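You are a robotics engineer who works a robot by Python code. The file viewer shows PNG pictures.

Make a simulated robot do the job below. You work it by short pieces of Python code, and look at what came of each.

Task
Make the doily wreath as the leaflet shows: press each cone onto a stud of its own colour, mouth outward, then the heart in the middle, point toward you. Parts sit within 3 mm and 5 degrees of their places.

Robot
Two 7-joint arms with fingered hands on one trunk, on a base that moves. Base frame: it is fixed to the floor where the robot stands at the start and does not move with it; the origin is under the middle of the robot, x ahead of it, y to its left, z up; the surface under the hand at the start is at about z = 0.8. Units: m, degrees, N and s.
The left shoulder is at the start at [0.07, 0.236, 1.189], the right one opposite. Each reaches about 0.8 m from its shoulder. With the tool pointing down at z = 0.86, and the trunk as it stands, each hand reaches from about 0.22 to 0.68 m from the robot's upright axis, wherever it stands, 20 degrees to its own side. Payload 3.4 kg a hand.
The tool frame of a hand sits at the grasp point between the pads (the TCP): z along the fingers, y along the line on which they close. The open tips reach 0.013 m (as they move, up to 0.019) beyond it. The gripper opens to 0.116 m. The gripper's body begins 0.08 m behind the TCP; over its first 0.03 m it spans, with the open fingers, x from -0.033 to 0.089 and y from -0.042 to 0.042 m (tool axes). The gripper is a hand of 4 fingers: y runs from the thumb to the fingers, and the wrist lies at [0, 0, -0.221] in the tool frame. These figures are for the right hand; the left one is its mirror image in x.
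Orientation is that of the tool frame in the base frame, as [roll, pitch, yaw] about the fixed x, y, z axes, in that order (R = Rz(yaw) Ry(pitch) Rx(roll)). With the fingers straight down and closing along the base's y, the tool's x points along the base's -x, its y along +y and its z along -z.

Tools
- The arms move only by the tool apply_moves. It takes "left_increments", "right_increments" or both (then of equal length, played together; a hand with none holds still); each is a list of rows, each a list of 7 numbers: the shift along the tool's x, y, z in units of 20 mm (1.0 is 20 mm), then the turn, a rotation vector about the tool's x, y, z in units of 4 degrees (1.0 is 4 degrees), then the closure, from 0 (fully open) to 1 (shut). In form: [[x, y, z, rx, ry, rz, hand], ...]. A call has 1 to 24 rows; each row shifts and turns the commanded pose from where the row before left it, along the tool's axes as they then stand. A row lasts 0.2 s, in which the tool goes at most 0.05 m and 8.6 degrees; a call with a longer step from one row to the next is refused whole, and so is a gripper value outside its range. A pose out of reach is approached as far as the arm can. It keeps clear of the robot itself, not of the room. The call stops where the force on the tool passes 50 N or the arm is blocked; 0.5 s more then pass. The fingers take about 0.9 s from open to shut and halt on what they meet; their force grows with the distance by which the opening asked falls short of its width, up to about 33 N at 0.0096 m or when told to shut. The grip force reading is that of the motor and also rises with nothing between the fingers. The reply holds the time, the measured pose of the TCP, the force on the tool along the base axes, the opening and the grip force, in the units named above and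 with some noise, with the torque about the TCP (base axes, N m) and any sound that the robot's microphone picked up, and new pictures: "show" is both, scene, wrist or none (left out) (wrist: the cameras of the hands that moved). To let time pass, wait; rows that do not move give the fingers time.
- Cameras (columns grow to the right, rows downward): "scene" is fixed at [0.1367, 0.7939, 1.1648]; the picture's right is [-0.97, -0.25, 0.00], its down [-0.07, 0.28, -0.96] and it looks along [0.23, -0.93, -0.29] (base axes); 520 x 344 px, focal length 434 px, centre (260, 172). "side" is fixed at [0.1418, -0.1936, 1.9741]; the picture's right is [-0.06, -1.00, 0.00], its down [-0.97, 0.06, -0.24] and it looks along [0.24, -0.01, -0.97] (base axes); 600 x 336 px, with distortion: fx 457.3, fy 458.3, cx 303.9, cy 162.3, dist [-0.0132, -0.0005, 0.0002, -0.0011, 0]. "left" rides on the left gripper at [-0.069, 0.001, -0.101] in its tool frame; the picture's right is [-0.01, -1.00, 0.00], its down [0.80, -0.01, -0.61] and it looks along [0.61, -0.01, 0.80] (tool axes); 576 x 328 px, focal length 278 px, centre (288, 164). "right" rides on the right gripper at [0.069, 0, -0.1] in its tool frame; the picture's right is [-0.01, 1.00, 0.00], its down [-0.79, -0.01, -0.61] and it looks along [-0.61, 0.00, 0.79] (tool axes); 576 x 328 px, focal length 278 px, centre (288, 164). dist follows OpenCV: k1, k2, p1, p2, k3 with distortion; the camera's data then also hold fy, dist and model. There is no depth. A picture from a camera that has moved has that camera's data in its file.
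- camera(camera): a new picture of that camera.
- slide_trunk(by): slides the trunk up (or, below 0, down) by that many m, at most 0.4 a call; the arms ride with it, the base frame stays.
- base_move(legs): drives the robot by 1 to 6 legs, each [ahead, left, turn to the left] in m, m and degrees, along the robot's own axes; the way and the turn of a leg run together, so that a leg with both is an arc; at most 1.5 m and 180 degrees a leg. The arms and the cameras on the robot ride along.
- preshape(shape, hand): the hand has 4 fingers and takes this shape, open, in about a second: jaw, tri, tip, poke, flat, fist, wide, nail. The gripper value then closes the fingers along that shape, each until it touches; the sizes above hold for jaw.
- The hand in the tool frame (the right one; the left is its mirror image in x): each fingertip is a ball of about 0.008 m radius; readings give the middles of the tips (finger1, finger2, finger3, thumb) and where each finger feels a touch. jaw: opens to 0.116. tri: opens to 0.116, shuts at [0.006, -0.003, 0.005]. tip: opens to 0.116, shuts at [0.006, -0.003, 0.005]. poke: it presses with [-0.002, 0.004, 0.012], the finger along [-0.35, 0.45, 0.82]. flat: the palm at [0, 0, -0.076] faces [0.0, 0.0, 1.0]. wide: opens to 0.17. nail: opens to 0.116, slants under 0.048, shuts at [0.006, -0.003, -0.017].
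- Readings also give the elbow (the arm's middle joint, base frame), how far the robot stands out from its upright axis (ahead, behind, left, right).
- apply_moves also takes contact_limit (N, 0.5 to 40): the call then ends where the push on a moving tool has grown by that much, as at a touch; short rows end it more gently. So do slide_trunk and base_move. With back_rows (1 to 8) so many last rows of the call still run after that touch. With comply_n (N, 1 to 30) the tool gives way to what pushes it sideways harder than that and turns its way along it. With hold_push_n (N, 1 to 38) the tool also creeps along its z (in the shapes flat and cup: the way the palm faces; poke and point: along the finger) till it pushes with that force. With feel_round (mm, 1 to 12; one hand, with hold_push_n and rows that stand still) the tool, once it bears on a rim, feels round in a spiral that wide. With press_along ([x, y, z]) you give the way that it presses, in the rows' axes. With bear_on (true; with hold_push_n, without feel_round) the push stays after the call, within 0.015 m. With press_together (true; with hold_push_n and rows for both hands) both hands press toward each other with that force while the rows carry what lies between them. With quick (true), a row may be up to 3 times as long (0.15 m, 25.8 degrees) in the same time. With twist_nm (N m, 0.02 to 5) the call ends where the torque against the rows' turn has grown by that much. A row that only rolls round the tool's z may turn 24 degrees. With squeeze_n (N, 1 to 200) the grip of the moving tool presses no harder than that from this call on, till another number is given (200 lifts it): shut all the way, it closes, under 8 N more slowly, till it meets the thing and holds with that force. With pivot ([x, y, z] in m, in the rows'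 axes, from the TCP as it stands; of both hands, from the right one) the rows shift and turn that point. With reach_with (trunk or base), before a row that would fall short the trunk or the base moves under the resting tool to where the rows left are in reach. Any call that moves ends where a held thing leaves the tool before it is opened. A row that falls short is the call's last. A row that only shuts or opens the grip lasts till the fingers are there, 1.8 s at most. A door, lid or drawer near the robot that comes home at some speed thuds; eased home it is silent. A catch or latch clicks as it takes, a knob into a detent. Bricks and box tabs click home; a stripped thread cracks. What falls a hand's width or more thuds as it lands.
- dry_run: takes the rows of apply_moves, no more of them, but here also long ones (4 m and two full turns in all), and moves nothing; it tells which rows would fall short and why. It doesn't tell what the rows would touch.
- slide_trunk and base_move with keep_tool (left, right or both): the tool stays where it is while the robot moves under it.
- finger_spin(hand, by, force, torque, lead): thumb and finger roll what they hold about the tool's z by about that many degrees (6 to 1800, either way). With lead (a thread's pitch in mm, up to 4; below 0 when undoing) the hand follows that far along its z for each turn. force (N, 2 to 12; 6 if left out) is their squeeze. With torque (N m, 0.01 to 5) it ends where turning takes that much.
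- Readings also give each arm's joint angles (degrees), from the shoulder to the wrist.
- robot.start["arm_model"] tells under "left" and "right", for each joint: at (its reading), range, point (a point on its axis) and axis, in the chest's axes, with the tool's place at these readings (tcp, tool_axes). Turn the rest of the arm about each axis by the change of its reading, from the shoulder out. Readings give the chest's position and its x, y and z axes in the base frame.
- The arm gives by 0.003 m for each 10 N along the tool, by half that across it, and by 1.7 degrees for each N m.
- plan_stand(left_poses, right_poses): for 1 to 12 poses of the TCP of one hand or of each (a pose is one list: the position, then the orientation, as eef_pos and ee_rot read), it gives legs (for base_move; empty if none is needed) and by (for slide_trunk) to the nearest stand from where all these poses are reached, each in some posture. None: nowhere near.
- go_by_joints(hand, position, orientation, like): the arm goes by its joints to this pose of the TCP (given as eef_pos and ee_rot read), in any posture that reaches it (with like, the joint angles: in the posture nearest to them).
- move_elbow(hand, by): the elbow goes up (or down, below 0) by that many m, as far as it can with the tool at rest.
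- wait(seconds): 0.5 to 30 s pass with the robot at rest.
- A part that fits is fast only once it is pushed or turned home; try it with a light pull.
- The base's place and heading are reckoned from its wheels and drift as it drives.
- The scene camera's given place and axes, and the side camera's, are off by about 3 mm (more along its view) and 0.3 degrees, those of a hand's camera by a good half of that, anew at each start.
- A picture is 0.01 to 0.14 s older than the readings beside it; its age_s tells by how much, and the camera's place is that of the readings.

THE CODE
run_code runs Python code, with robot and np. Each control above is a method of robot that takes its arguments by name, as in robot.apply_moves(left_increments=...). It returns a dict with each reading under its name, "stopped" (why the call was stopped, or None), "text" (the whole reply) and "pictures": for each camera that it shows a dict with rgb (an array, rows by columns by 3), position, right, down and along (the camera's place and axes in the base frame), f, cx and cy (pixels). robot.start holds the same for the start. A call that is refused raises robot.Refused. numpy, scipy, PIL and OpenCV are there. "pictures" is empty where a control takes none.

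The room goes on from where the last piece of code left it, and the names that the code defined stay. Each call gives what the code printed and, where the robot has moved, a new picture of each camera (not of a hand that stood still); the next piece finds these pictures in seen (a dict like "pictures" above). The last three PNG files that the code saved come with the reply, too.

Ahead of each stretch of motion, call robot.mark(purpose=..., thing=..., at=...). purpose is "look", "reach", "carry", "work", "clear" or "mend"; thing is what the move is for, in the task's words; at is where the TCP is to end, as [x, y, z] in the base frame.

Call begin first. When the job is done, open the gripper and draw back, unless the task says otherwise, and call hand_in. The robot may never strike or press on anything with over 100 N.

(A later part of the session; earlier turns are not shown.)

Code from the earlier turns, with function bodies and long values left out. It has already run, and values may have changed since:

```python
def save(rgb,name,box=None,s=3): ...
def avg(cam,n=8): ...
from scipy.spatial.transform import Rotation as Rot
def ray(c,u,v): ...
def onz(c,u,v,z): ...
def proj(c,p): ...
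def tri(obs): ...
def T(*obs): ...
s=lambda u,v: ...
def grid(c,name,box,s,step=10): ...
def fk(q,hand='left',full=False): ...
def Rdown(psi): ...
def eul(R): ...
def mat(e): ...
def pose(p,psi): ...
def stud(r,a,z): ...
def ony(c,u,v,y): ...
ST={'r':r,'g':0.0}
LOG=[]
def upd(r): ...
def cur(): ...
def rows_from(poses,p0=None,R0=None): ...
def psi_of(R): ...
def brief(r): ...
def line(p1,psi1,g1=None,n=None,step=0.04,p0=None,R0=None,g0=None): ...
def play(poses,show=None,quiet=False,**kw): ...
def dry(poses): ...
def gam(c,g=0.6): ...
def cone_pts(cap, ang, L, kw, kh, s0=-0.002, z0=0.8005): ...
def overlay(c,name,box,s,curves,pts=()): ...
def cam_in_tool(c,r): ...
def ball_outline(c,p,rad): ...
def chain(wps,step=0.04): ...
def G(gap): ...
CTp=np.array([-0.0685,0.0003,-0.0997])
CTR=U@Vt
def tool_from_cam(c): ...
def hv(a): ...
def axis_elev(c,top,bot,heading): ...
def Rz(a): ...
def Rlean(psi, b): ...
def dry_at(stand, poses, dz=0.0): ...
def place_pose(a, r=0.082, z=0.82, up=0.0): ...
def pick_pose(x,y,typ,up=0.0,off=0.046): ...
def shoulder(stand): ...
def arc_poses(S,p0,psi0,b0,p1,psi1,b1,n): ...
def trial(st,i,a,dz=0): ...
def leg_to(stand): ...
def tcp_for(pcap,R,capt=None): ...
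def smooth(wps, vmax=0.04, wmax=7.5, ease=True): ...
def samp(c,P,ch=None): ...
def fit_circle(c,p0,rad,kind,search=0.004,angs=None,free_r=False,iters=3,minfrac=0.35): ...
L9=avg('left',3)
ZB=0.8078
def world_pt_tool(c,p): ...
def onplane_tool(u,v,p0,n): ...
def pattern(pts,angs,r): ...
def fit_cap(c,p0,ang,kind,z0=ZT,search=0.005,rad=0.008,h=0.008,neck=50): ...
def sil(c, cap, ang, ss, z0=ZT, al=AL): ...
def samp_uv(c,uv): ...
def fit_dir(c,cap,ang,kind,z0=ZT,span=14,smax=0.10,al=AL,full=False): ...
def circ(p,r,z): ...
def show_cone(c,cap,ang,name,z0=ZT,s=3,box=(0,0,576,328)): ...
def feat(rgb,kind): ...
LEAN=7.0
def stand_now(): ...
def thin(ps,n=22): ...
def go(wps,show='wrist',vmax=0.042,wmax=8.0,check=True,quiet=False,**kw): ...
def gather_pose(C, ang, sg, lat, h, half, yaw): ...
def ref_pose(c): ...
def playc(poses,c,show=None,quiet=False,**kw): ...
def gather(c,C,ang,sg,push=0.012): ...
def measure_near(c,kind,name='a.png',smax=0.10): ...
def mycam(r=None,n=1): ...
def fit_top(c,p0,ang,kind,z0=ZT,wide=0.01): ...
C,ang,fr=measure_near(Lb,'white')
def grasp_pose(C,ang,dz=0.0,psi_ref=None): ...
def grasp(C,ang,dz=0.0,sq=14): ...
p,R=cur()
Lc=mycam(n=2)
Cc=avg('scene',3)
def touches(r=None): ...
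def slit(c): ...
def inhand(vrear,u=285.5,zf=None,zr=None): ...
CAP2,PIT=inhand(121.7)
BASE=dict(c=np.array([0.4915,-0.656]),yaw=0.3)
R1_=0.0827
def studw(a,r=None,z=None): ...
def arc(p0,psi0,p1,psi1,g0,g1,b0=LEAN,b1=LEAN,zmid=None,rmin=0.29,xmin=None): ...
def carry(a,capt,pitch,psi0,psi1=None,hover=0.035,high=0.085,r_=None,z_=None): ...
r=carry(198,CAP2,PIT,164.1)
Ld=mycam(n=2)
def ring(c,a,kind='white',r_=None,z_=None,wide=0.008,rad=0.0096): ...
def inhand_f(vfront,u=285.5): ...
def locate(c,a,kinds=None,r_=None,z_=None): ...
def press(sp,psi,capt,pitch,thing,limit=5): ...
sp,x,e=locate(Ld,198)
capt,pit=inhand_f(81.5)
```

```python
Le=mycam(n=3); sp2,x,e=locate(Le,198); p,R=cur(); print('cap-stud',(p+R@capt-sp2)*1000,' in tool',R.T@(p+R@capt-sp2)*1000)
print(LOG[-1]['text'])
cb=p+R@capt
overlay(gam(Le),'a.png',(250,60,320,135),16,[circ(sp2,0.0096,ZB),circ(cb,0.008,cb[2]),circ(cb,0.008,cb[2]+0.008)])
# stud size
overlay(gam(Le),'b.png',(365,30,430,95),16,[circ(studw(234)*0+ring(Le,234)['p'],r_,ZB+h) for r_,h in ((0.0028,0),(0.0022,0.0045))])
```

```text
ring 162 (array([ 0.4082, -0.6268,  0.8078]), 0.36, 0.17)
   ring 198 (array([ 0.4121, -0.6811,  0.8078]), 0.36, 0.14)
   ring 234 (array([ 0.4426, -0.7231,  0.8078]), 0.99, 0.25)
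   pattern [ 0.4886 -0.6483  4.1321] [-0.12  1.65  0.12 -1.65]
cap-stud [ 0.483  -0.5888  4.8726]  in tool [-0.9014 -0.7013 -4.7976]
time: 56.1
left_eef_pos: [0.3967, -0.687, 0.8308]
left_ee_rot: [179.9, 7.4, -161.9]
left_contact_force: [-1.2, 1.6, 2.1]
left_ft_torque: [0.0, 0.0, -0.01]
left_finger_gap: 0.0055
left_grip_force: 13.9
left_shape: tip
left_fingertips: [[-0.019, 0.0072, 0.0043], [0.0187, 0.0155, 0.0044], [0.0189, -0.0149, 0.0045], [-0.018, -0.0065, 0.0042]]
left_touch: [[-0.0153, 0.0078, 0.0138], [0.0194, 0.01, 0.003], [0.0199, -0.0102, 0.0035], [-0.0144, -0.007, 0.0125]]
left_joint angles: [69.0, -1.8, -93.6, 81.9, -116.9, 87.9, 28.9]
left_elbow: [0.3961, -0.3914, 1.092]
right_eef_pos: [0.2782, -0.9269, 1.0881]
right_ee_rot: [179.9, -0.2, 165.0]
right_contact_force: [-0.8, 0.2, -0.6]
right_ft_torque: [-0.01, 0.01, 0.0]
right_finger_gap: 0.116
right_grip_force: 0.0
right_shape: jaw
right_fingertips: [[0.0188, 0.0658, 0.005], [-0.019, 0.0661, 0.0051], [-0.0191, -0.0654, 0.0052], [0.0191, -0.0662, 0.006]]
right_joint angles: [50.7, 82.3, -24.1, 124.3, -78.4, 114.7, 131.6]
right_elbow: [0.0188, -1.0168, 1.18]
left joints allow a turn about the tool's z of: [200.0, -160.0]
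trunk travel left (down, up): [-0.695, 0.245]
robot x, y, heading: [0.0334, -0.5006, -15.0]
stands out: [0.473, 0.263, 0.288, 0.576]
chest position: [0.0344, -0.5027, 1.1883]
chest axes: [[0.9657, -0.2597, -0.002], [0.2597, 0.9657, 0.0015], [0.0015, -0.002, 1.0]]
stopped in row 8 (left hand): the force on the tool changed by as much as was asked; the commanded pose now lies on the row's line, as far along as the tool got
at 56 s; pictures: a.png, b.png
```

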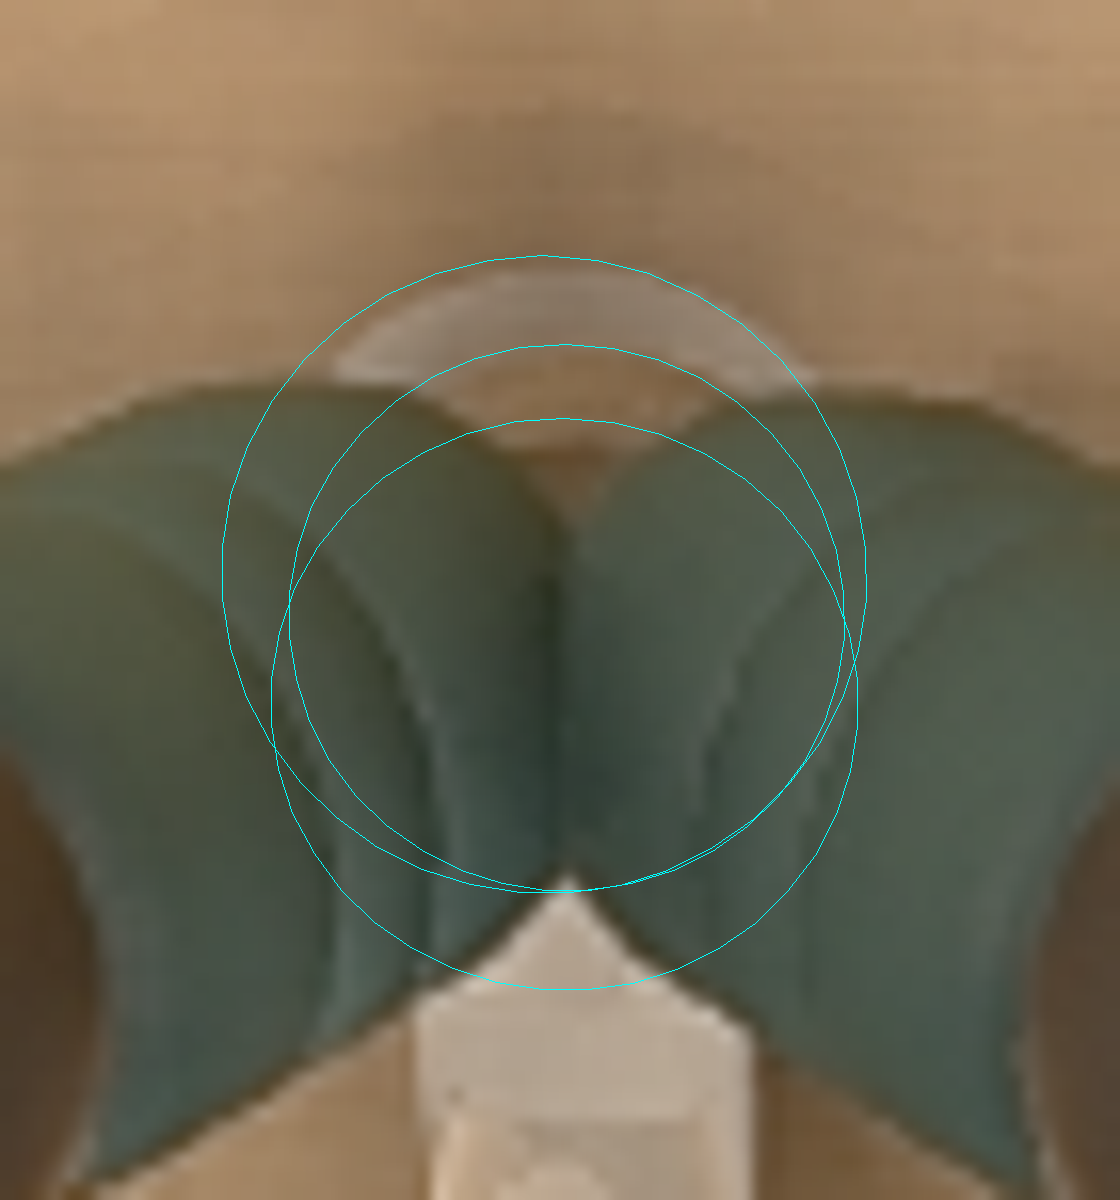

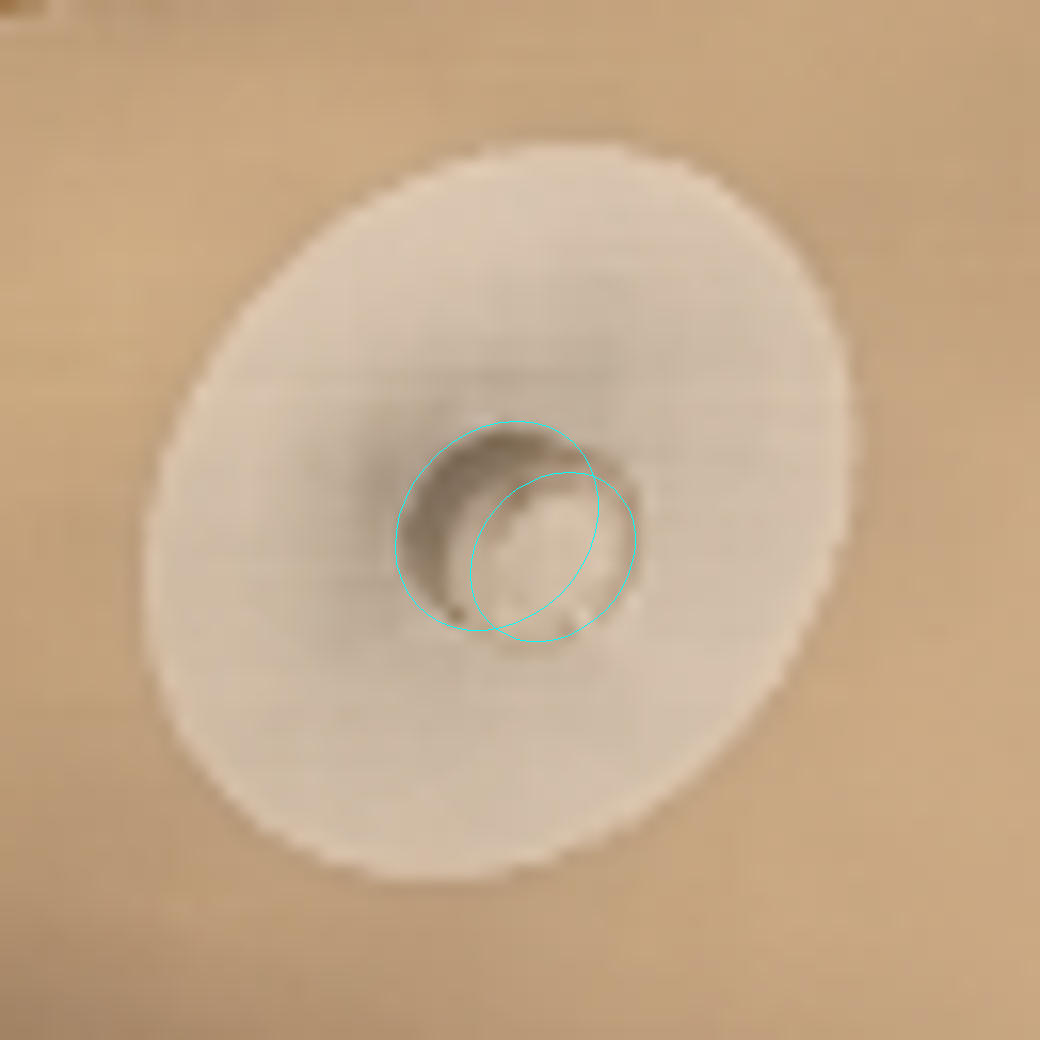

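```python
def feel(mm=2,push=6):
    p,R=cur(); dn=R.T@np.array([0,0,-1.])
    r=upd(robot.apply_moves(left_increments=[[0,0,0,0,0,0,1.0]]*3,hold_push_n=push,feel_round=mm,press_along=list(map(float,dn)),show='wrist')); LOG.append(r); brief(r); return r
r=feel()
p,R=cur(); print((p+R@capt-sp)*1000)
grid(gam(r['pictures']['left']),'a.png',(130,0,450,240),5,20)
```

```text
t 59.4 stop stopped in row 3 (left hand): it sank and bears again, or is held from two sides; the commanded pose is now the measured one pos [ 0.3962 -0.6881  0.8265] rot [-179.9, 7.9, -161.7] psi 18.3 F [-0.1, 0.6, -1.1] T [-0.01, 0.08, -0.02] gap 0.0054 grip 14.4
  tips [[-0.019, 0.0072, 0.0043], [0.0196, 0.014, 0.0044], [0.0189, -0.0149, 0.0045], [-0.0182, -0.0063, 0.0043]] q [68.9, -2.0, -94.1, 81.8, -117.6, 87.6, 29.6] chest [0.0347, -0.503, 1.1882]
  >> left_touch: [[-0.0149, 0.0069, 0.0121], [0.0199, 0.0095, 0.0033], [0.0199, -0.0104, 0.0044], [-0.0154, -0.0074, 0.012]]
  >> left joints allow a turn about the tool's z of: [200.0, -160.0]
  >> the left tool went since the first touch: [-0.0001, -0.0007, -0.0032]
  >> heard: snap
  >> stopped in row 3 (left hand): it sank and bears again, or is held from two sides; the commanded pose is now the measured one
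[-1.1401 -1.7653  0.7179]
at 59 s; pictures: scene, left, side, a.png
```

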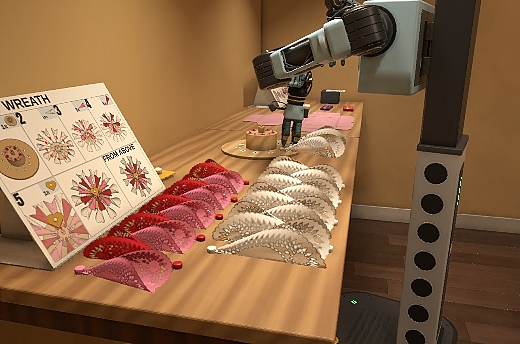

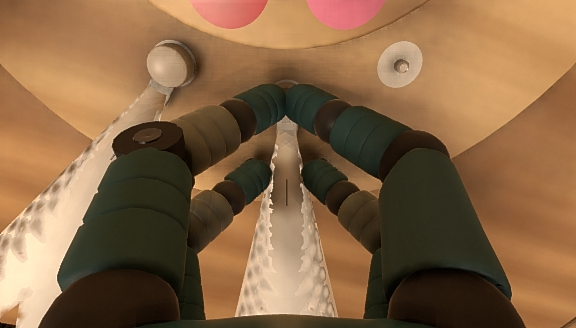

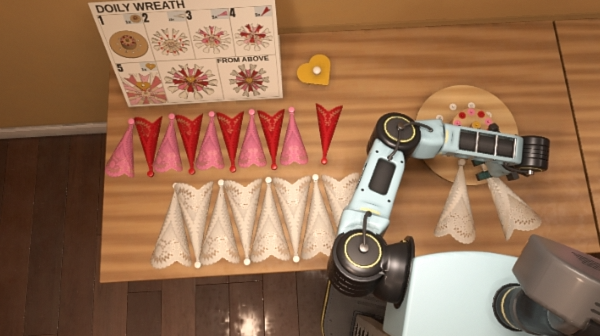

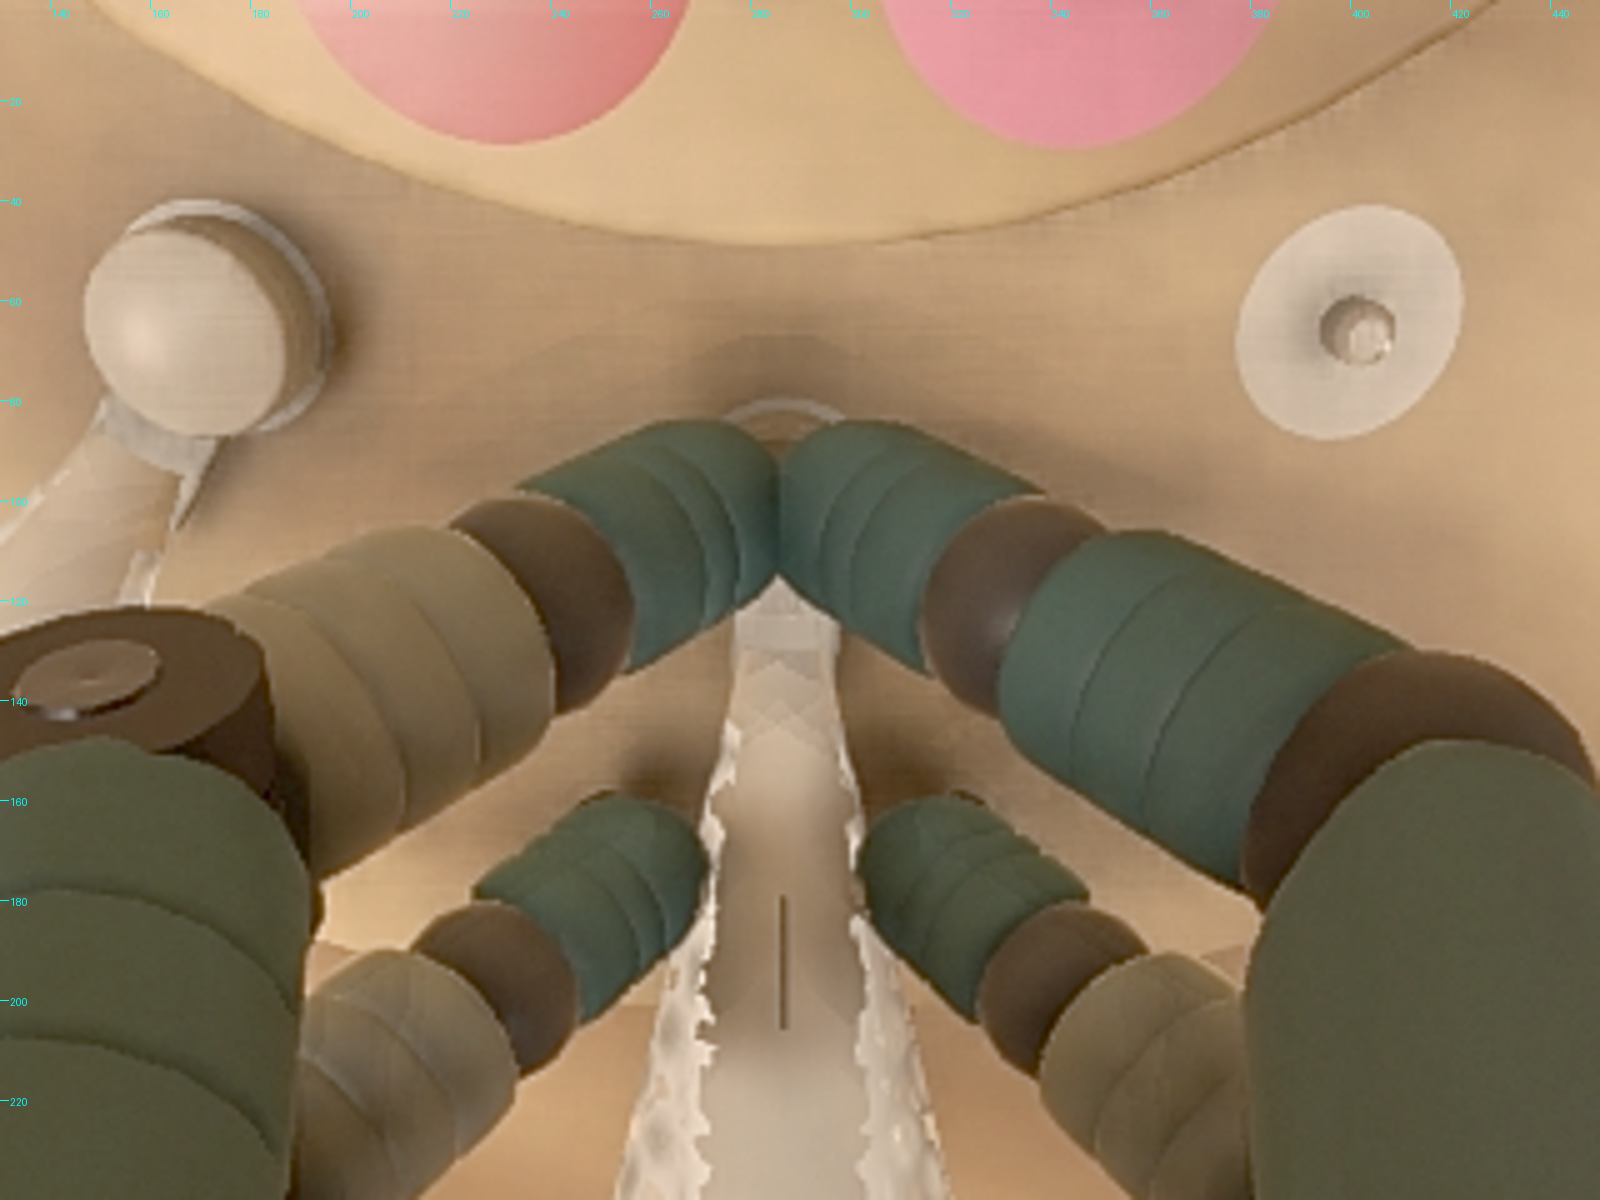

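```python
Lf=mycam(n=3); f=fit_circle(Lf,ring(Lf,234)['p'],0.0096,'white',search=0.0018,free_r=True); print(f)
p,R=cur(); own=fit_circle(Lf,p+R@capt-[0,0,(p+R@capt)[2]-ZB],0.0096,'white',search=0.002,angs=18+np.arange(-28,29,2.)); print(own, R.T@(own['p']-p), inhand_f(82.0,286.4))
SOFF=np.array([0.0,-0.009,0])
def side_cone(g,ang,kind,S=None,smax=0.10):
    S=S or avg('side',5); f=fit_top(S,g,ang,kind,wide=0.014); d=fit_dir(S,f['p'],ang,kind,smax=smax)
    print('side',f,d); return f['p']+SOFF,d[0]
def release_to(t,psi_to,psi_from,g_to,thing,up=0.095,zmid=None,gap=0.034):
    p,R=cur(); robot.mark(purpose='clear',thing=thing[0],at=list(map(float,p+[0,0,0.05])))
    b0=np.degrees(np.arcsin(-R[2,0]))
    play([(p,R,G(gap))]+[(p+[0,0,h],R,G(gap)) for h in (0.008,0.03)],quiet=True)
    robot.mark(purpose='reach',thing=thing[1],at=list(map(float,t)))
    top=p+[0,0,up]
    return go([(p+[0,0,up*0.8],R,G(gap))]+arc(top,psi_from,t,psi_to,G(gap),g_to,b0=b0,zmid=zmid))
C,ang=side_cone((0.391,0.126),180,'white'); sg=-1
t,Rr,psi=gather_pose(C,ang,sg,0.005,0.085,0.066,5); print(t,psi)
r=release_to(t,psi,18.3,0.0,('white cone','white cone'),zmid=0.915)
def measure_far(C,ang,kind,name='a.png',smax=0.10,wide=0.014):
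    c=mycam(n=2); f=fit_top(c,C,ang,kind,wide=wide); d=fit_dir(c,f['p'],ang,kind,smax=smax); print('hand',f,d,'shift',(f['p']-C)*1000)
    show_cone(c,f['p'],d[0],name,s=2); return f['p'],d[0],f['frac'],d[1]
C,ang,fr,sc=measure_far(C,ang,'white')
```

```text
{'p': array([ 0.4422, -0.7246,  0.8078]), 'r': np.float64(0.009787865424054173), 'frac': np.float64(1.0), 'rms': 0.04842630308321237}
{'p': array([ 0.4116, -0.6829,  0.8078]), 'r': 0.0096, 'frac': np.float64(1.0), 'rms': 0.05797676584619407} [-0.0135  0.0002  0.0208] (array([-0.0143,  0.0005,  0.02  ]), np.float64(7.034507130097321))
side {'p': array([0.391 , 0.1252, 0.808 ]), 'frac': 0.6571428571428571} (np.float64(179.5), 0.21664978707322982)
[0.368  0.1787 0.8923] 4.5
27 rows
t 68.7 stop None pos [0.3669 0.179  0.8915] rot [-179.8, 6.6, -175.1] psi 4.9 F [0.4, 0.1, -0.3] T [-0.02, 0.01, 0.0] gap 0.1148 grip 0.1
  tips [[-0.0189, 0.0659, 0.0038], [0.0189, 0.0668, 0.004], [0.0193, -0.0658, 0.0049], [-0.0181, -0.0662, 0.0036]] q [79.5, 118.8, -102.8, 69.9, -73.2, 65.7, -123.0] chest [0.0332, -0.4998, 1.1904]
  >> left joints allow a turn about the tool's z of: [50.0, -350.0]
hand {'p': array([0.3914, 0.1176, 0.808 ]), 'frac': 1.0} (np.float64(181.0), 0.23266430377499642) shift [0.4 1.4 0. ]
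at 69 s; pictures: scene, left, side, a.png
```

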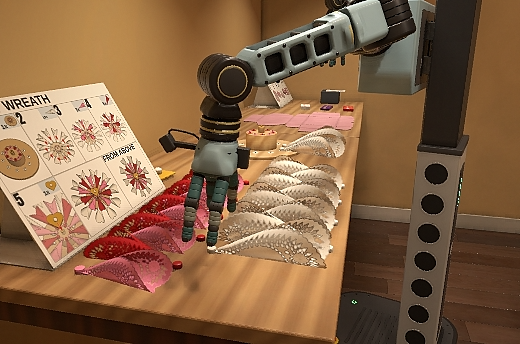

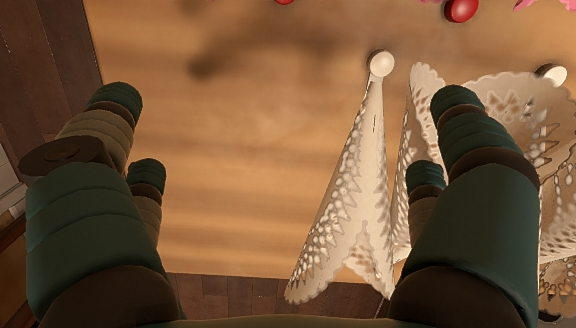

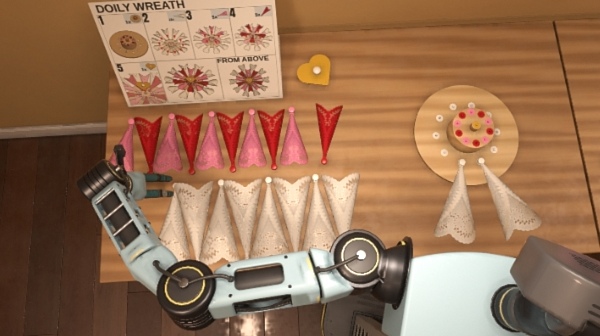

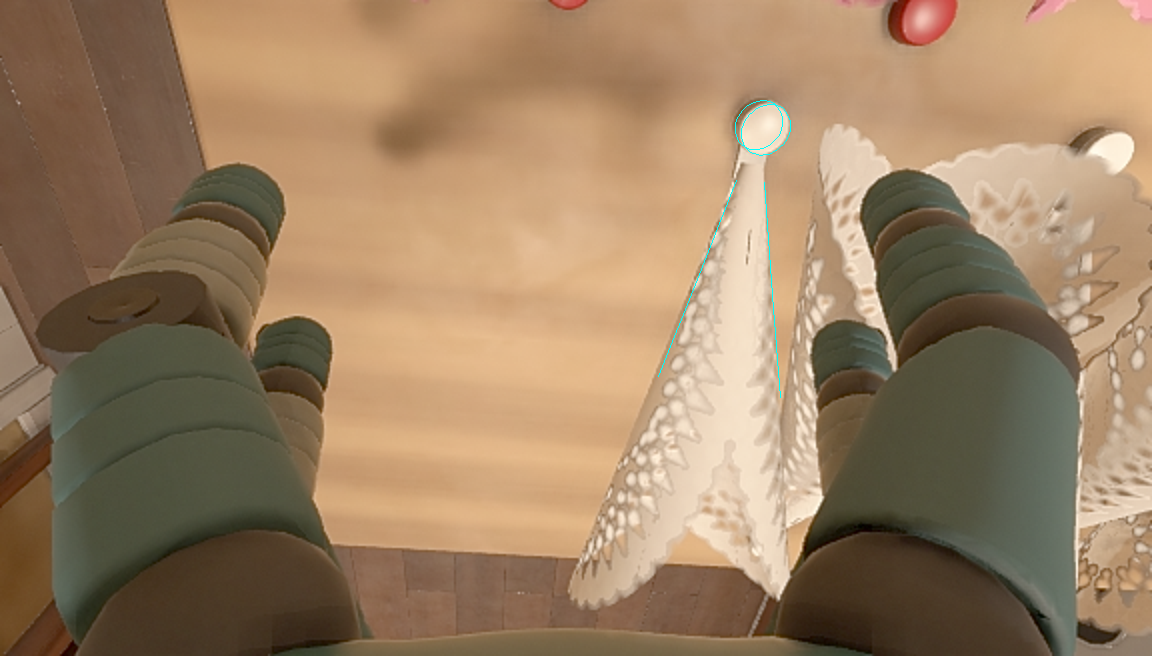

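```python
def gather(C,ang,sg,push=0.012,lat0=0.004):
    seq=[(lat0,0.062,0.066,5),(lat0,0.040,0.066,5),(lat0+0.002,0.031,0.066,5),(0.013,0.029,0.066,5),(0.020,0.027,0.066,5),(0.0205,0.019,0.066,5),(0.0205,0.013,0.066,5),(0.0205,0.0115,0.066,5)]
    n=6
    for i in range(1,n+1):
        s=i/n; seq.append((0.0205+(-push-0.0205)*s,0.0115,0.066+(0.025-0.066)*s,5+6*s))
    seq.append(seq[-1])
    ps=[]
    for lat,h,half,yaw in seq:
        t,R,psi=gather_pose(C,ang,sg,lat,h,half,yaw); ps.append((t,R,G(2*half-0.016)))
    return play(ps,show='wrist',quiet=True)
def short(r):
    print('t',r['time'],r['stopped'],np.array(r['left_eef_pos']),'psi %.1f'%psi_of(mat(r['left_ee_rot'])),'F',r['left_contact_force'],'gap',r['left_finger_gap'],'grip',r['left_grip_force'],'touch',touches(r),[l for l in r['text'].split('\n') if 'heard' in l])
def held_ok():
    T_=touches()
    return all(t is not None for t in T_[1:3]) and all(0.006<abs(t[1])<0.014 for t in T_[1:3])
def pick_near(kind,thing,a_target,smax=0.10,lift=0.095):
    c=mycam(n=2); C,ang,fr=measure_near(c,kind,smax=smax)
    t,R,psi=grasp_pose(C,ang); p,Q=cur(); dl=Q.T@(t-p); print('adjust',dl*1000,psi-psi_of(Q))
    assert fr>0.75 and abs(dl[1])<0.012 and abs(dl[0])<0.02 and abs(psi-psi_of(Q))<14
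    r=grasp(C,ang); assert held_ok()
    robot.mark(purpose='carry',thing=thing,at=list(map(float,a_target)))
    return psi
def lift(h=0.095):
    p,R=cur(); hs=[x for x in (0.006,0.02,0.045,0.075,0.105) if x<h-0.01]+[h]
    return play([(p+[0,0,x],R,1.0) for x in hs],show='wrist',quiet=True)
r=gather(C,ang,sg,lat0=0.001); short(r)
psi=pick_near('white','white cone',studw(126))
r=lift(); short(r)
```

```text
t 72.3 None [0.3672 0.1579 0.8187] psi 11.6 F [-1.0, -0.3, 0.1] gap 0.0329 grip 0.0 touch [None, None, None, None] []
cap [0.3878 0.1587 0.808 ] frac 1.00 dir (np.float64(191.225), 0.23022077436095767) in tool [-0.0188 -0.0034  0.0132] psi 11.599999999999993
adjust [-2.185  -3.7491  1.8141] -0.375
t 74.8 stop None pos [0.3701 0.1543 0.8179] rot [179.9, 6.9, -168.4] psi 11.6 F [0.2, 1.9, 1.8] T [0.05, -0.06, 0.01] gap 0.0045 grip 13.4
  tips [[-0.019, 0.007, 0.005], [0.019, 0.0169, 0.0041], [0.0188, -0.0126, 0.0037], [-0.0183, -0.0073, 0.004]] q [81.7, 115.5, -116.6, 72.9, -71.8, 52.4, -112.7] chest [0.0324, -0.5013, 1.1868]
  >> left_touch: [[-0.0149, 0.0087, 0.0134], [0.0199, 0.0118, 0.0039], [0.021, -0.0082, 0.0046], [-0.0152, -0.0078, 0.0127]]
  >> left joints allow a turn about the tool's z of: [60.0, -350.0]
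t 76.4 None [0.372  0.1536 0.9113] psi 11.6 F [1.2, -0.8, -0.3] gap 0.0048 grip 9.6 touch [[-0.015, 0.008, 0.0135], [0.0197, 0.0124, 0.004], [0.0209, -0.0086, 0.0042], [-0.0158, -0.0071, 0.0129]] []
at 76 s; pictures: scene, left, side, a.png
```

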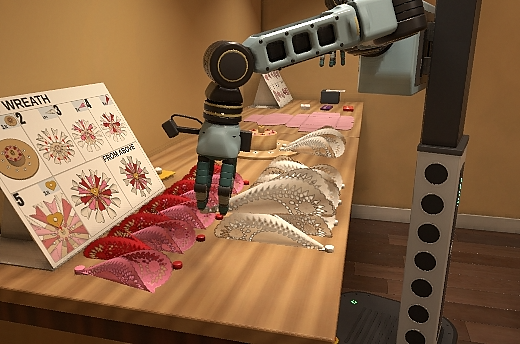

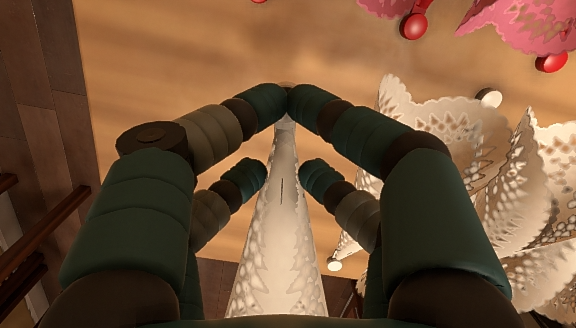

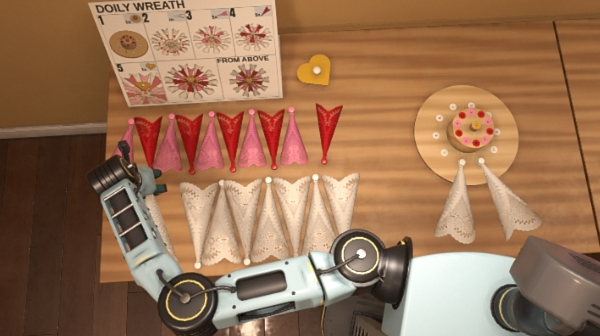

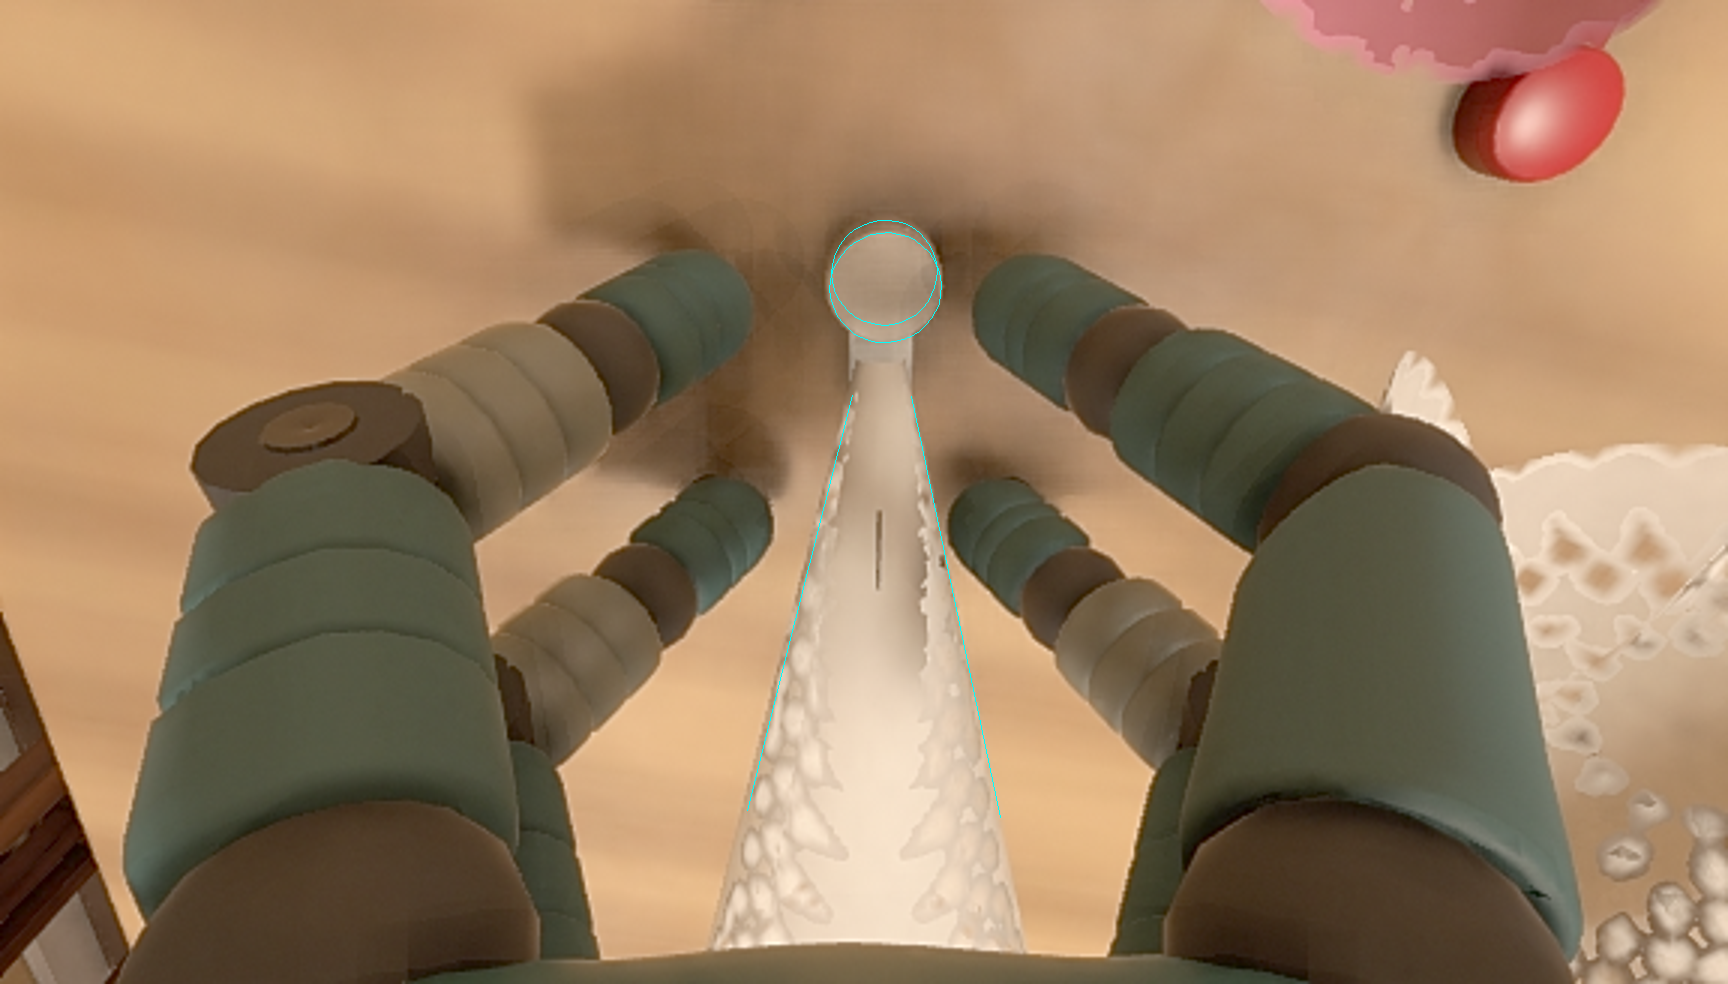

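```python
def hand_fit(c_rgb,kind,capt,pitch,smax=0.11):
    # lateral place of the cap and yaw of the cone in the hand, from the cone's two outlines
    R=Rlean(0,pitch); c=dict(position=R@CTp,right=R@CTR[:,0],down=R@CTR[:,1],along=R@CTR[:,2],f=278.2,cx=288.,cy=164.,rgb=c_rgb)
    cap=R@capt; ss=np.r_[np.arange(0.016,0.030,0.001),np.arange(0.048,smax,0.002)]
    ys=np.arange(-0.004,0.0041,0.0002)+cap[1]; As=np.arange(172,188.01,0.2); best=(-9,)
    for y in ys:
        for a in As:
            L=[proj(c,P) for P in sil(c,(cap[0],y),a,ss,cap[2],np.radians(13.7))]; sc=0
            for i in (0,1):
                nn=np.array([1.,0]) if L[1-i][-1,0]>L[i][-1,0] else np.array([-1.,0])
                ri=samp_uv(c,L[i]+1.5*nn); ro=samp_uv(c,L[i]-1.5*nn)
                d=(feat(ri,kind)-feat(ro,kind))*((ri[:,0]>ri[:,1]*1.02)&(ro[:,0]>ro[:,1]*1.02))
                sc+=np.clip(d,-0.05,0.2).mean()
            if sc>best[0]: best=(sc,y,a)
    return best
Lg=mycam(n=2)
for c in (L9,Lc,Ld,Lg): print(hand_fit(c['rgb'],'white',capt,7.3),slit(c))
grid(gam(Lg),'b.png',(220,60,350,328),4.5)
```

```text
(np.float64(0.2542568521260123), np.float64(0.0006912614625418389), np.float64(180.19999999999953)) (np.float64(285.3717384636478), np.int64(178), np.int64(205))
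(np.float64(0.2710044086756458), np.float64(9.126146254183863e-05), np.float64(178.9999999999996)) (np.float64(285.3752207430435), np.int64(178), np.int64(205))
(np.float64(0.3067567841259927), np.float64(0.0002912614625418387), np.float64(179.99999999999955)) (np.float64(285.79609373756676), np.int64(179), np.int64(206))
(np.float64(0.25299882819688646), np.float64(-0.00010873853745816146), np.float64(177.59999999999968)) (np.float64(281.88068069094714), np.int64(178), np.int64(205))
at 76 s; pictures: b.png
```

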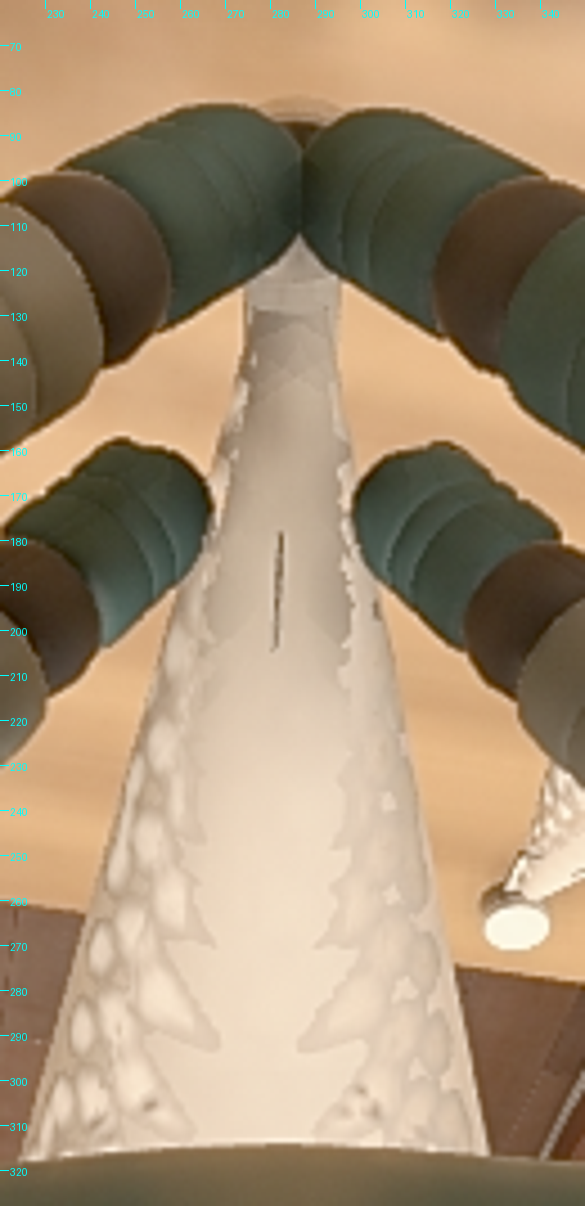

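```python
def neck_u(c,kind,rows=(125,131)):
    F=feat(np.asarray(c['rgb'],float)[rows[0]:rows[1],266:306],{'white':'capw'}.get(kind,kind)).mean(0)
    g=np.gradient(F); x=266.5+np.arange(len(F))
    def pk(gg,lo,hi):
        m=np.where((x>=lo)&(x<=hi))[0]; i=m[gg[m].argmax()]; w=np.clip(gg[i-1:i+2],0,None); return np.average(x[i-1:i+2],weights=w)
    return pk(g,272,281),pk(-g,291,300)
def front_v(c,kind,u=286):
    im=np.asarray(c['rgb'],float)[72:90,int(u)-2:int(u)+2]
    F=feat(im,'lum').mean(1); g=-np.gradient(F); x=72.5+np.arange(len(F)); return x,g
for c in (L9,Lc,Ld,Le,Lf,Lg): print(neck_u(c,'white'),np.mean(neck_u(c,'white')))
YAW=-2.4
capt,pit=inhand_f(81.0,286.0)
r=carry(126,capt,pit,11.6,psi1=-54-YAW+BASE['yaw'])
Lh=mycam(n=3); sp,x,e=locate(Lh,126); print(hand_fit(Lh['rgb'],'white',capt,pit),neck_u(Lh,'white'))
grid(gam(Lh),'a.png',(250,60,320,140),14,5)
```

```text
(np.float64(276.98816603631315), np.float64(295.50000000000006)) 286.24408301815663
(np.float64(276.30531893246706), np.float64(297.8809454169666)) 287.09313217471686
(np.float64(277.05542556281006), np.float64(296.71168449793794)) 286.883555030374
(np.float64(276.25230626430107), np.float64(297.09825899919707)) 286.67528263174904
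(np.float64(276.6415923277075), np.float64(297.68422366630745)) 287.16290799700744
(np.float64(275.5), np.float64(294.51608857718014)) 285.0080442885901
22 rows
t 81.5 stop None pos [ 0.426  -0.5785  0.8596] rot [179.8, 7.6, 128.4] psi -51.6 F [0.1, -0.3, 0.6] T [0.01, -0.03, 0.01] gap 0.0046 grip 9.3
  tips [[-0.0184, 0.0063, 0.0052], [0.0193, 0.0166, 0.003], [0.0197, -0.0138, 0.0044], [-0.0175, -0.0078, 0.0035]] q [70.4, 28.7, -89.7, 110.8, -115.1, 82.4, -43.5] chest [0.0338, -0.5038, 1.1882]
  >> left_touch: [[-0.0146, 0.0068, 0.0127], [0.0199, 0.0105, 0.0047], [0.0201, -0.0081, 0.0034], [-0.015, -0.0081, 0.0133]]
  >> left joints allow a turn about the tool's z of: [130.0, -250.0]
   ring 90 (array([ 0.4888, -0.5749,  0.8078]), 1.0, 0.09)
   ring 126 (array([ 0.4405, -0.5911,  0.8078]), 0.69, 0.12)
   ring 162 (array([ 0.4108, -0.6325,  0.8078]), 0.71, 0.11)
   pattern [ 0.4896 -0.6575  0.4783] [-0.11 -0.05  0.03 -0.03  0.08  0.08]
(np.float64(0.1731149758912023), np.float64(-0.0011293722599052761), np.float64(175.99999999999977)) (np.float64(272.41204507406724), np.float64(294.8504572171453))
at 81 s; pictures: scene, left, side, a.png
```

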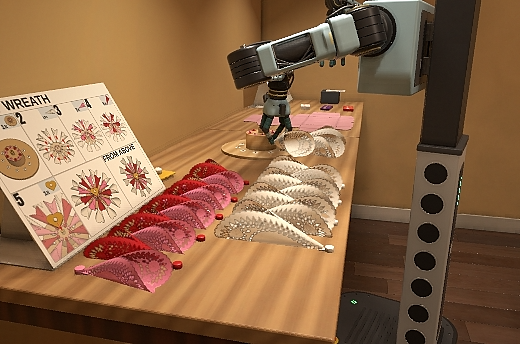

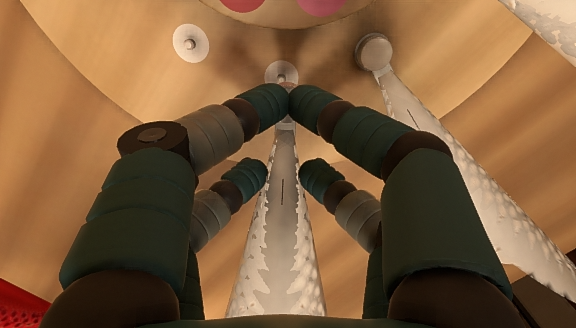

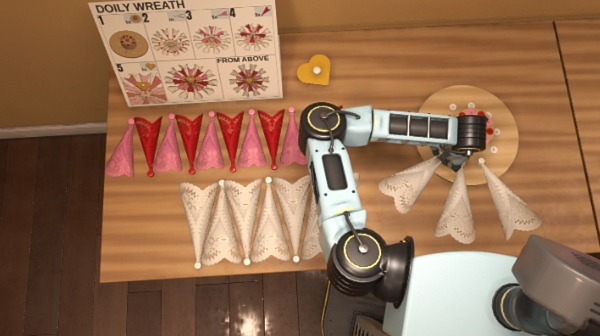

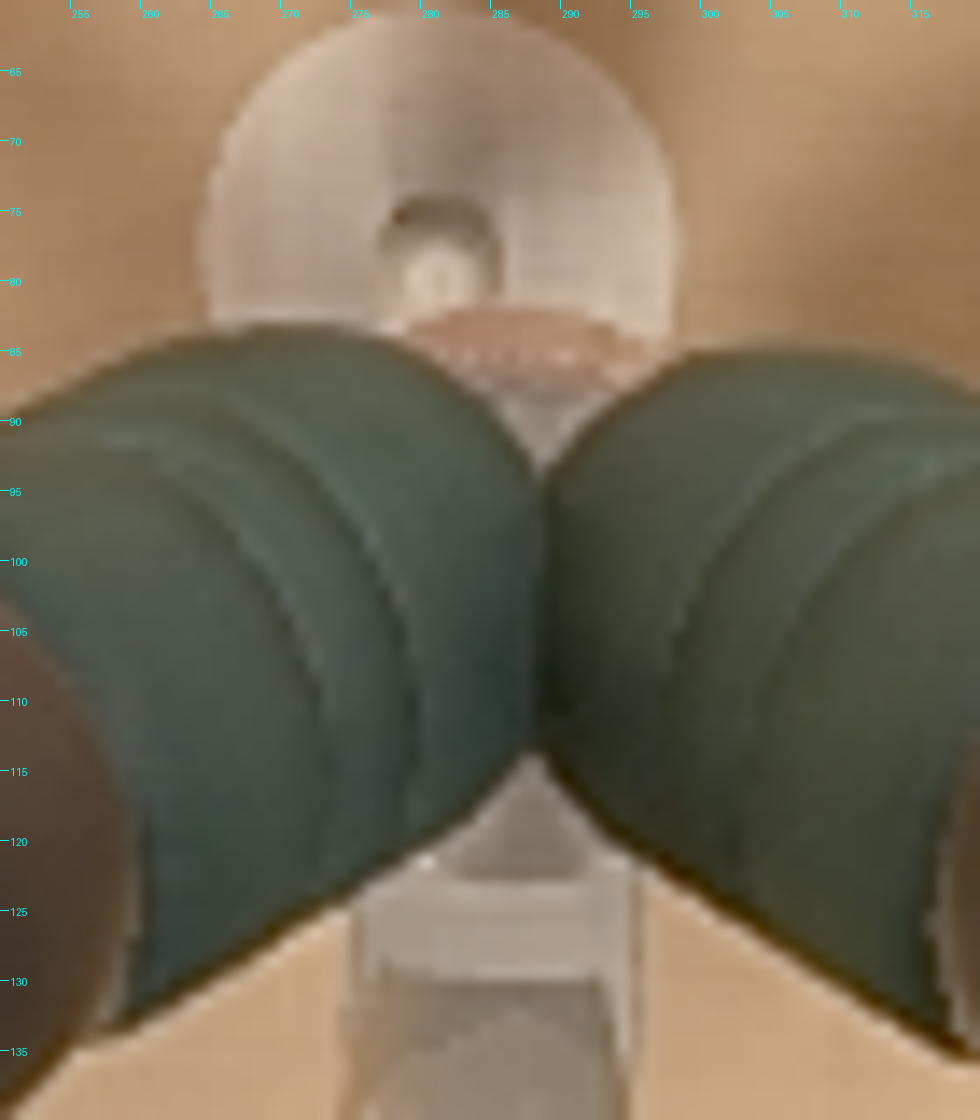

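```python
def cap_in_hand(v,u):
    c,p=inhand_f(v,u); return c+np.array([0.0005,0,0]),p
def press(sp,psi,capt,pitch,thing,limit=9):
    Rp=Rlean(psi,pitch); p,R=cur(); h0=(p+R@capt)[2]-sp[2]
    robot.mark(purpose='work',thing=thing,at=list(map(float,tcp_for(sp,Rp,capt))))
    hs=[h for h in (0.026,0.020,0.015,0.011) if h<h0-0.003]+[0.008,0.006,0.0045,0.003,0.0015,0.0,-0.0012,-0.0022]
    r=play([(tcp_for(sp+[0,0,h],Rp,capt),Rp,1.0) for h in hs],contact_limit=limit,show='wrist',quiet=True); short(r)
    p,R=cur(); print('   cap-stud mm',(p+R@capt-sp)*1000); return 'snap' in r['text']
capt,pit=cap_in_hand(81.6,286.7); print(capt,pit)
ok=press(sp,-54-YAW+x[2],capt,pit,'white cone')
grid(gam(ST['r']['pictures']['left']),'a.png',(130,0,450,240),4,20)
```

```text
[-0.0138  0.0004  0.0204] 7.631338166691929
t 84.6 None [ 0.4308 -0.5781  0.8278] psi -50.9 F [1.2, -1.6, 3.4] gap 0.0052 grip 14.3 touch [[-0.0145, 0.0068, 0.0137], [0.0203, 0.0109, 0.0038], [0.02, -0.0077, 0.0051], [-0.0148, -0.0083, 0.0133]] ['heard: snap']
   cap-stud mm [1.0249 0.4775 1.6247]
at 85 s; pictures: scene, left, side, a.png
```

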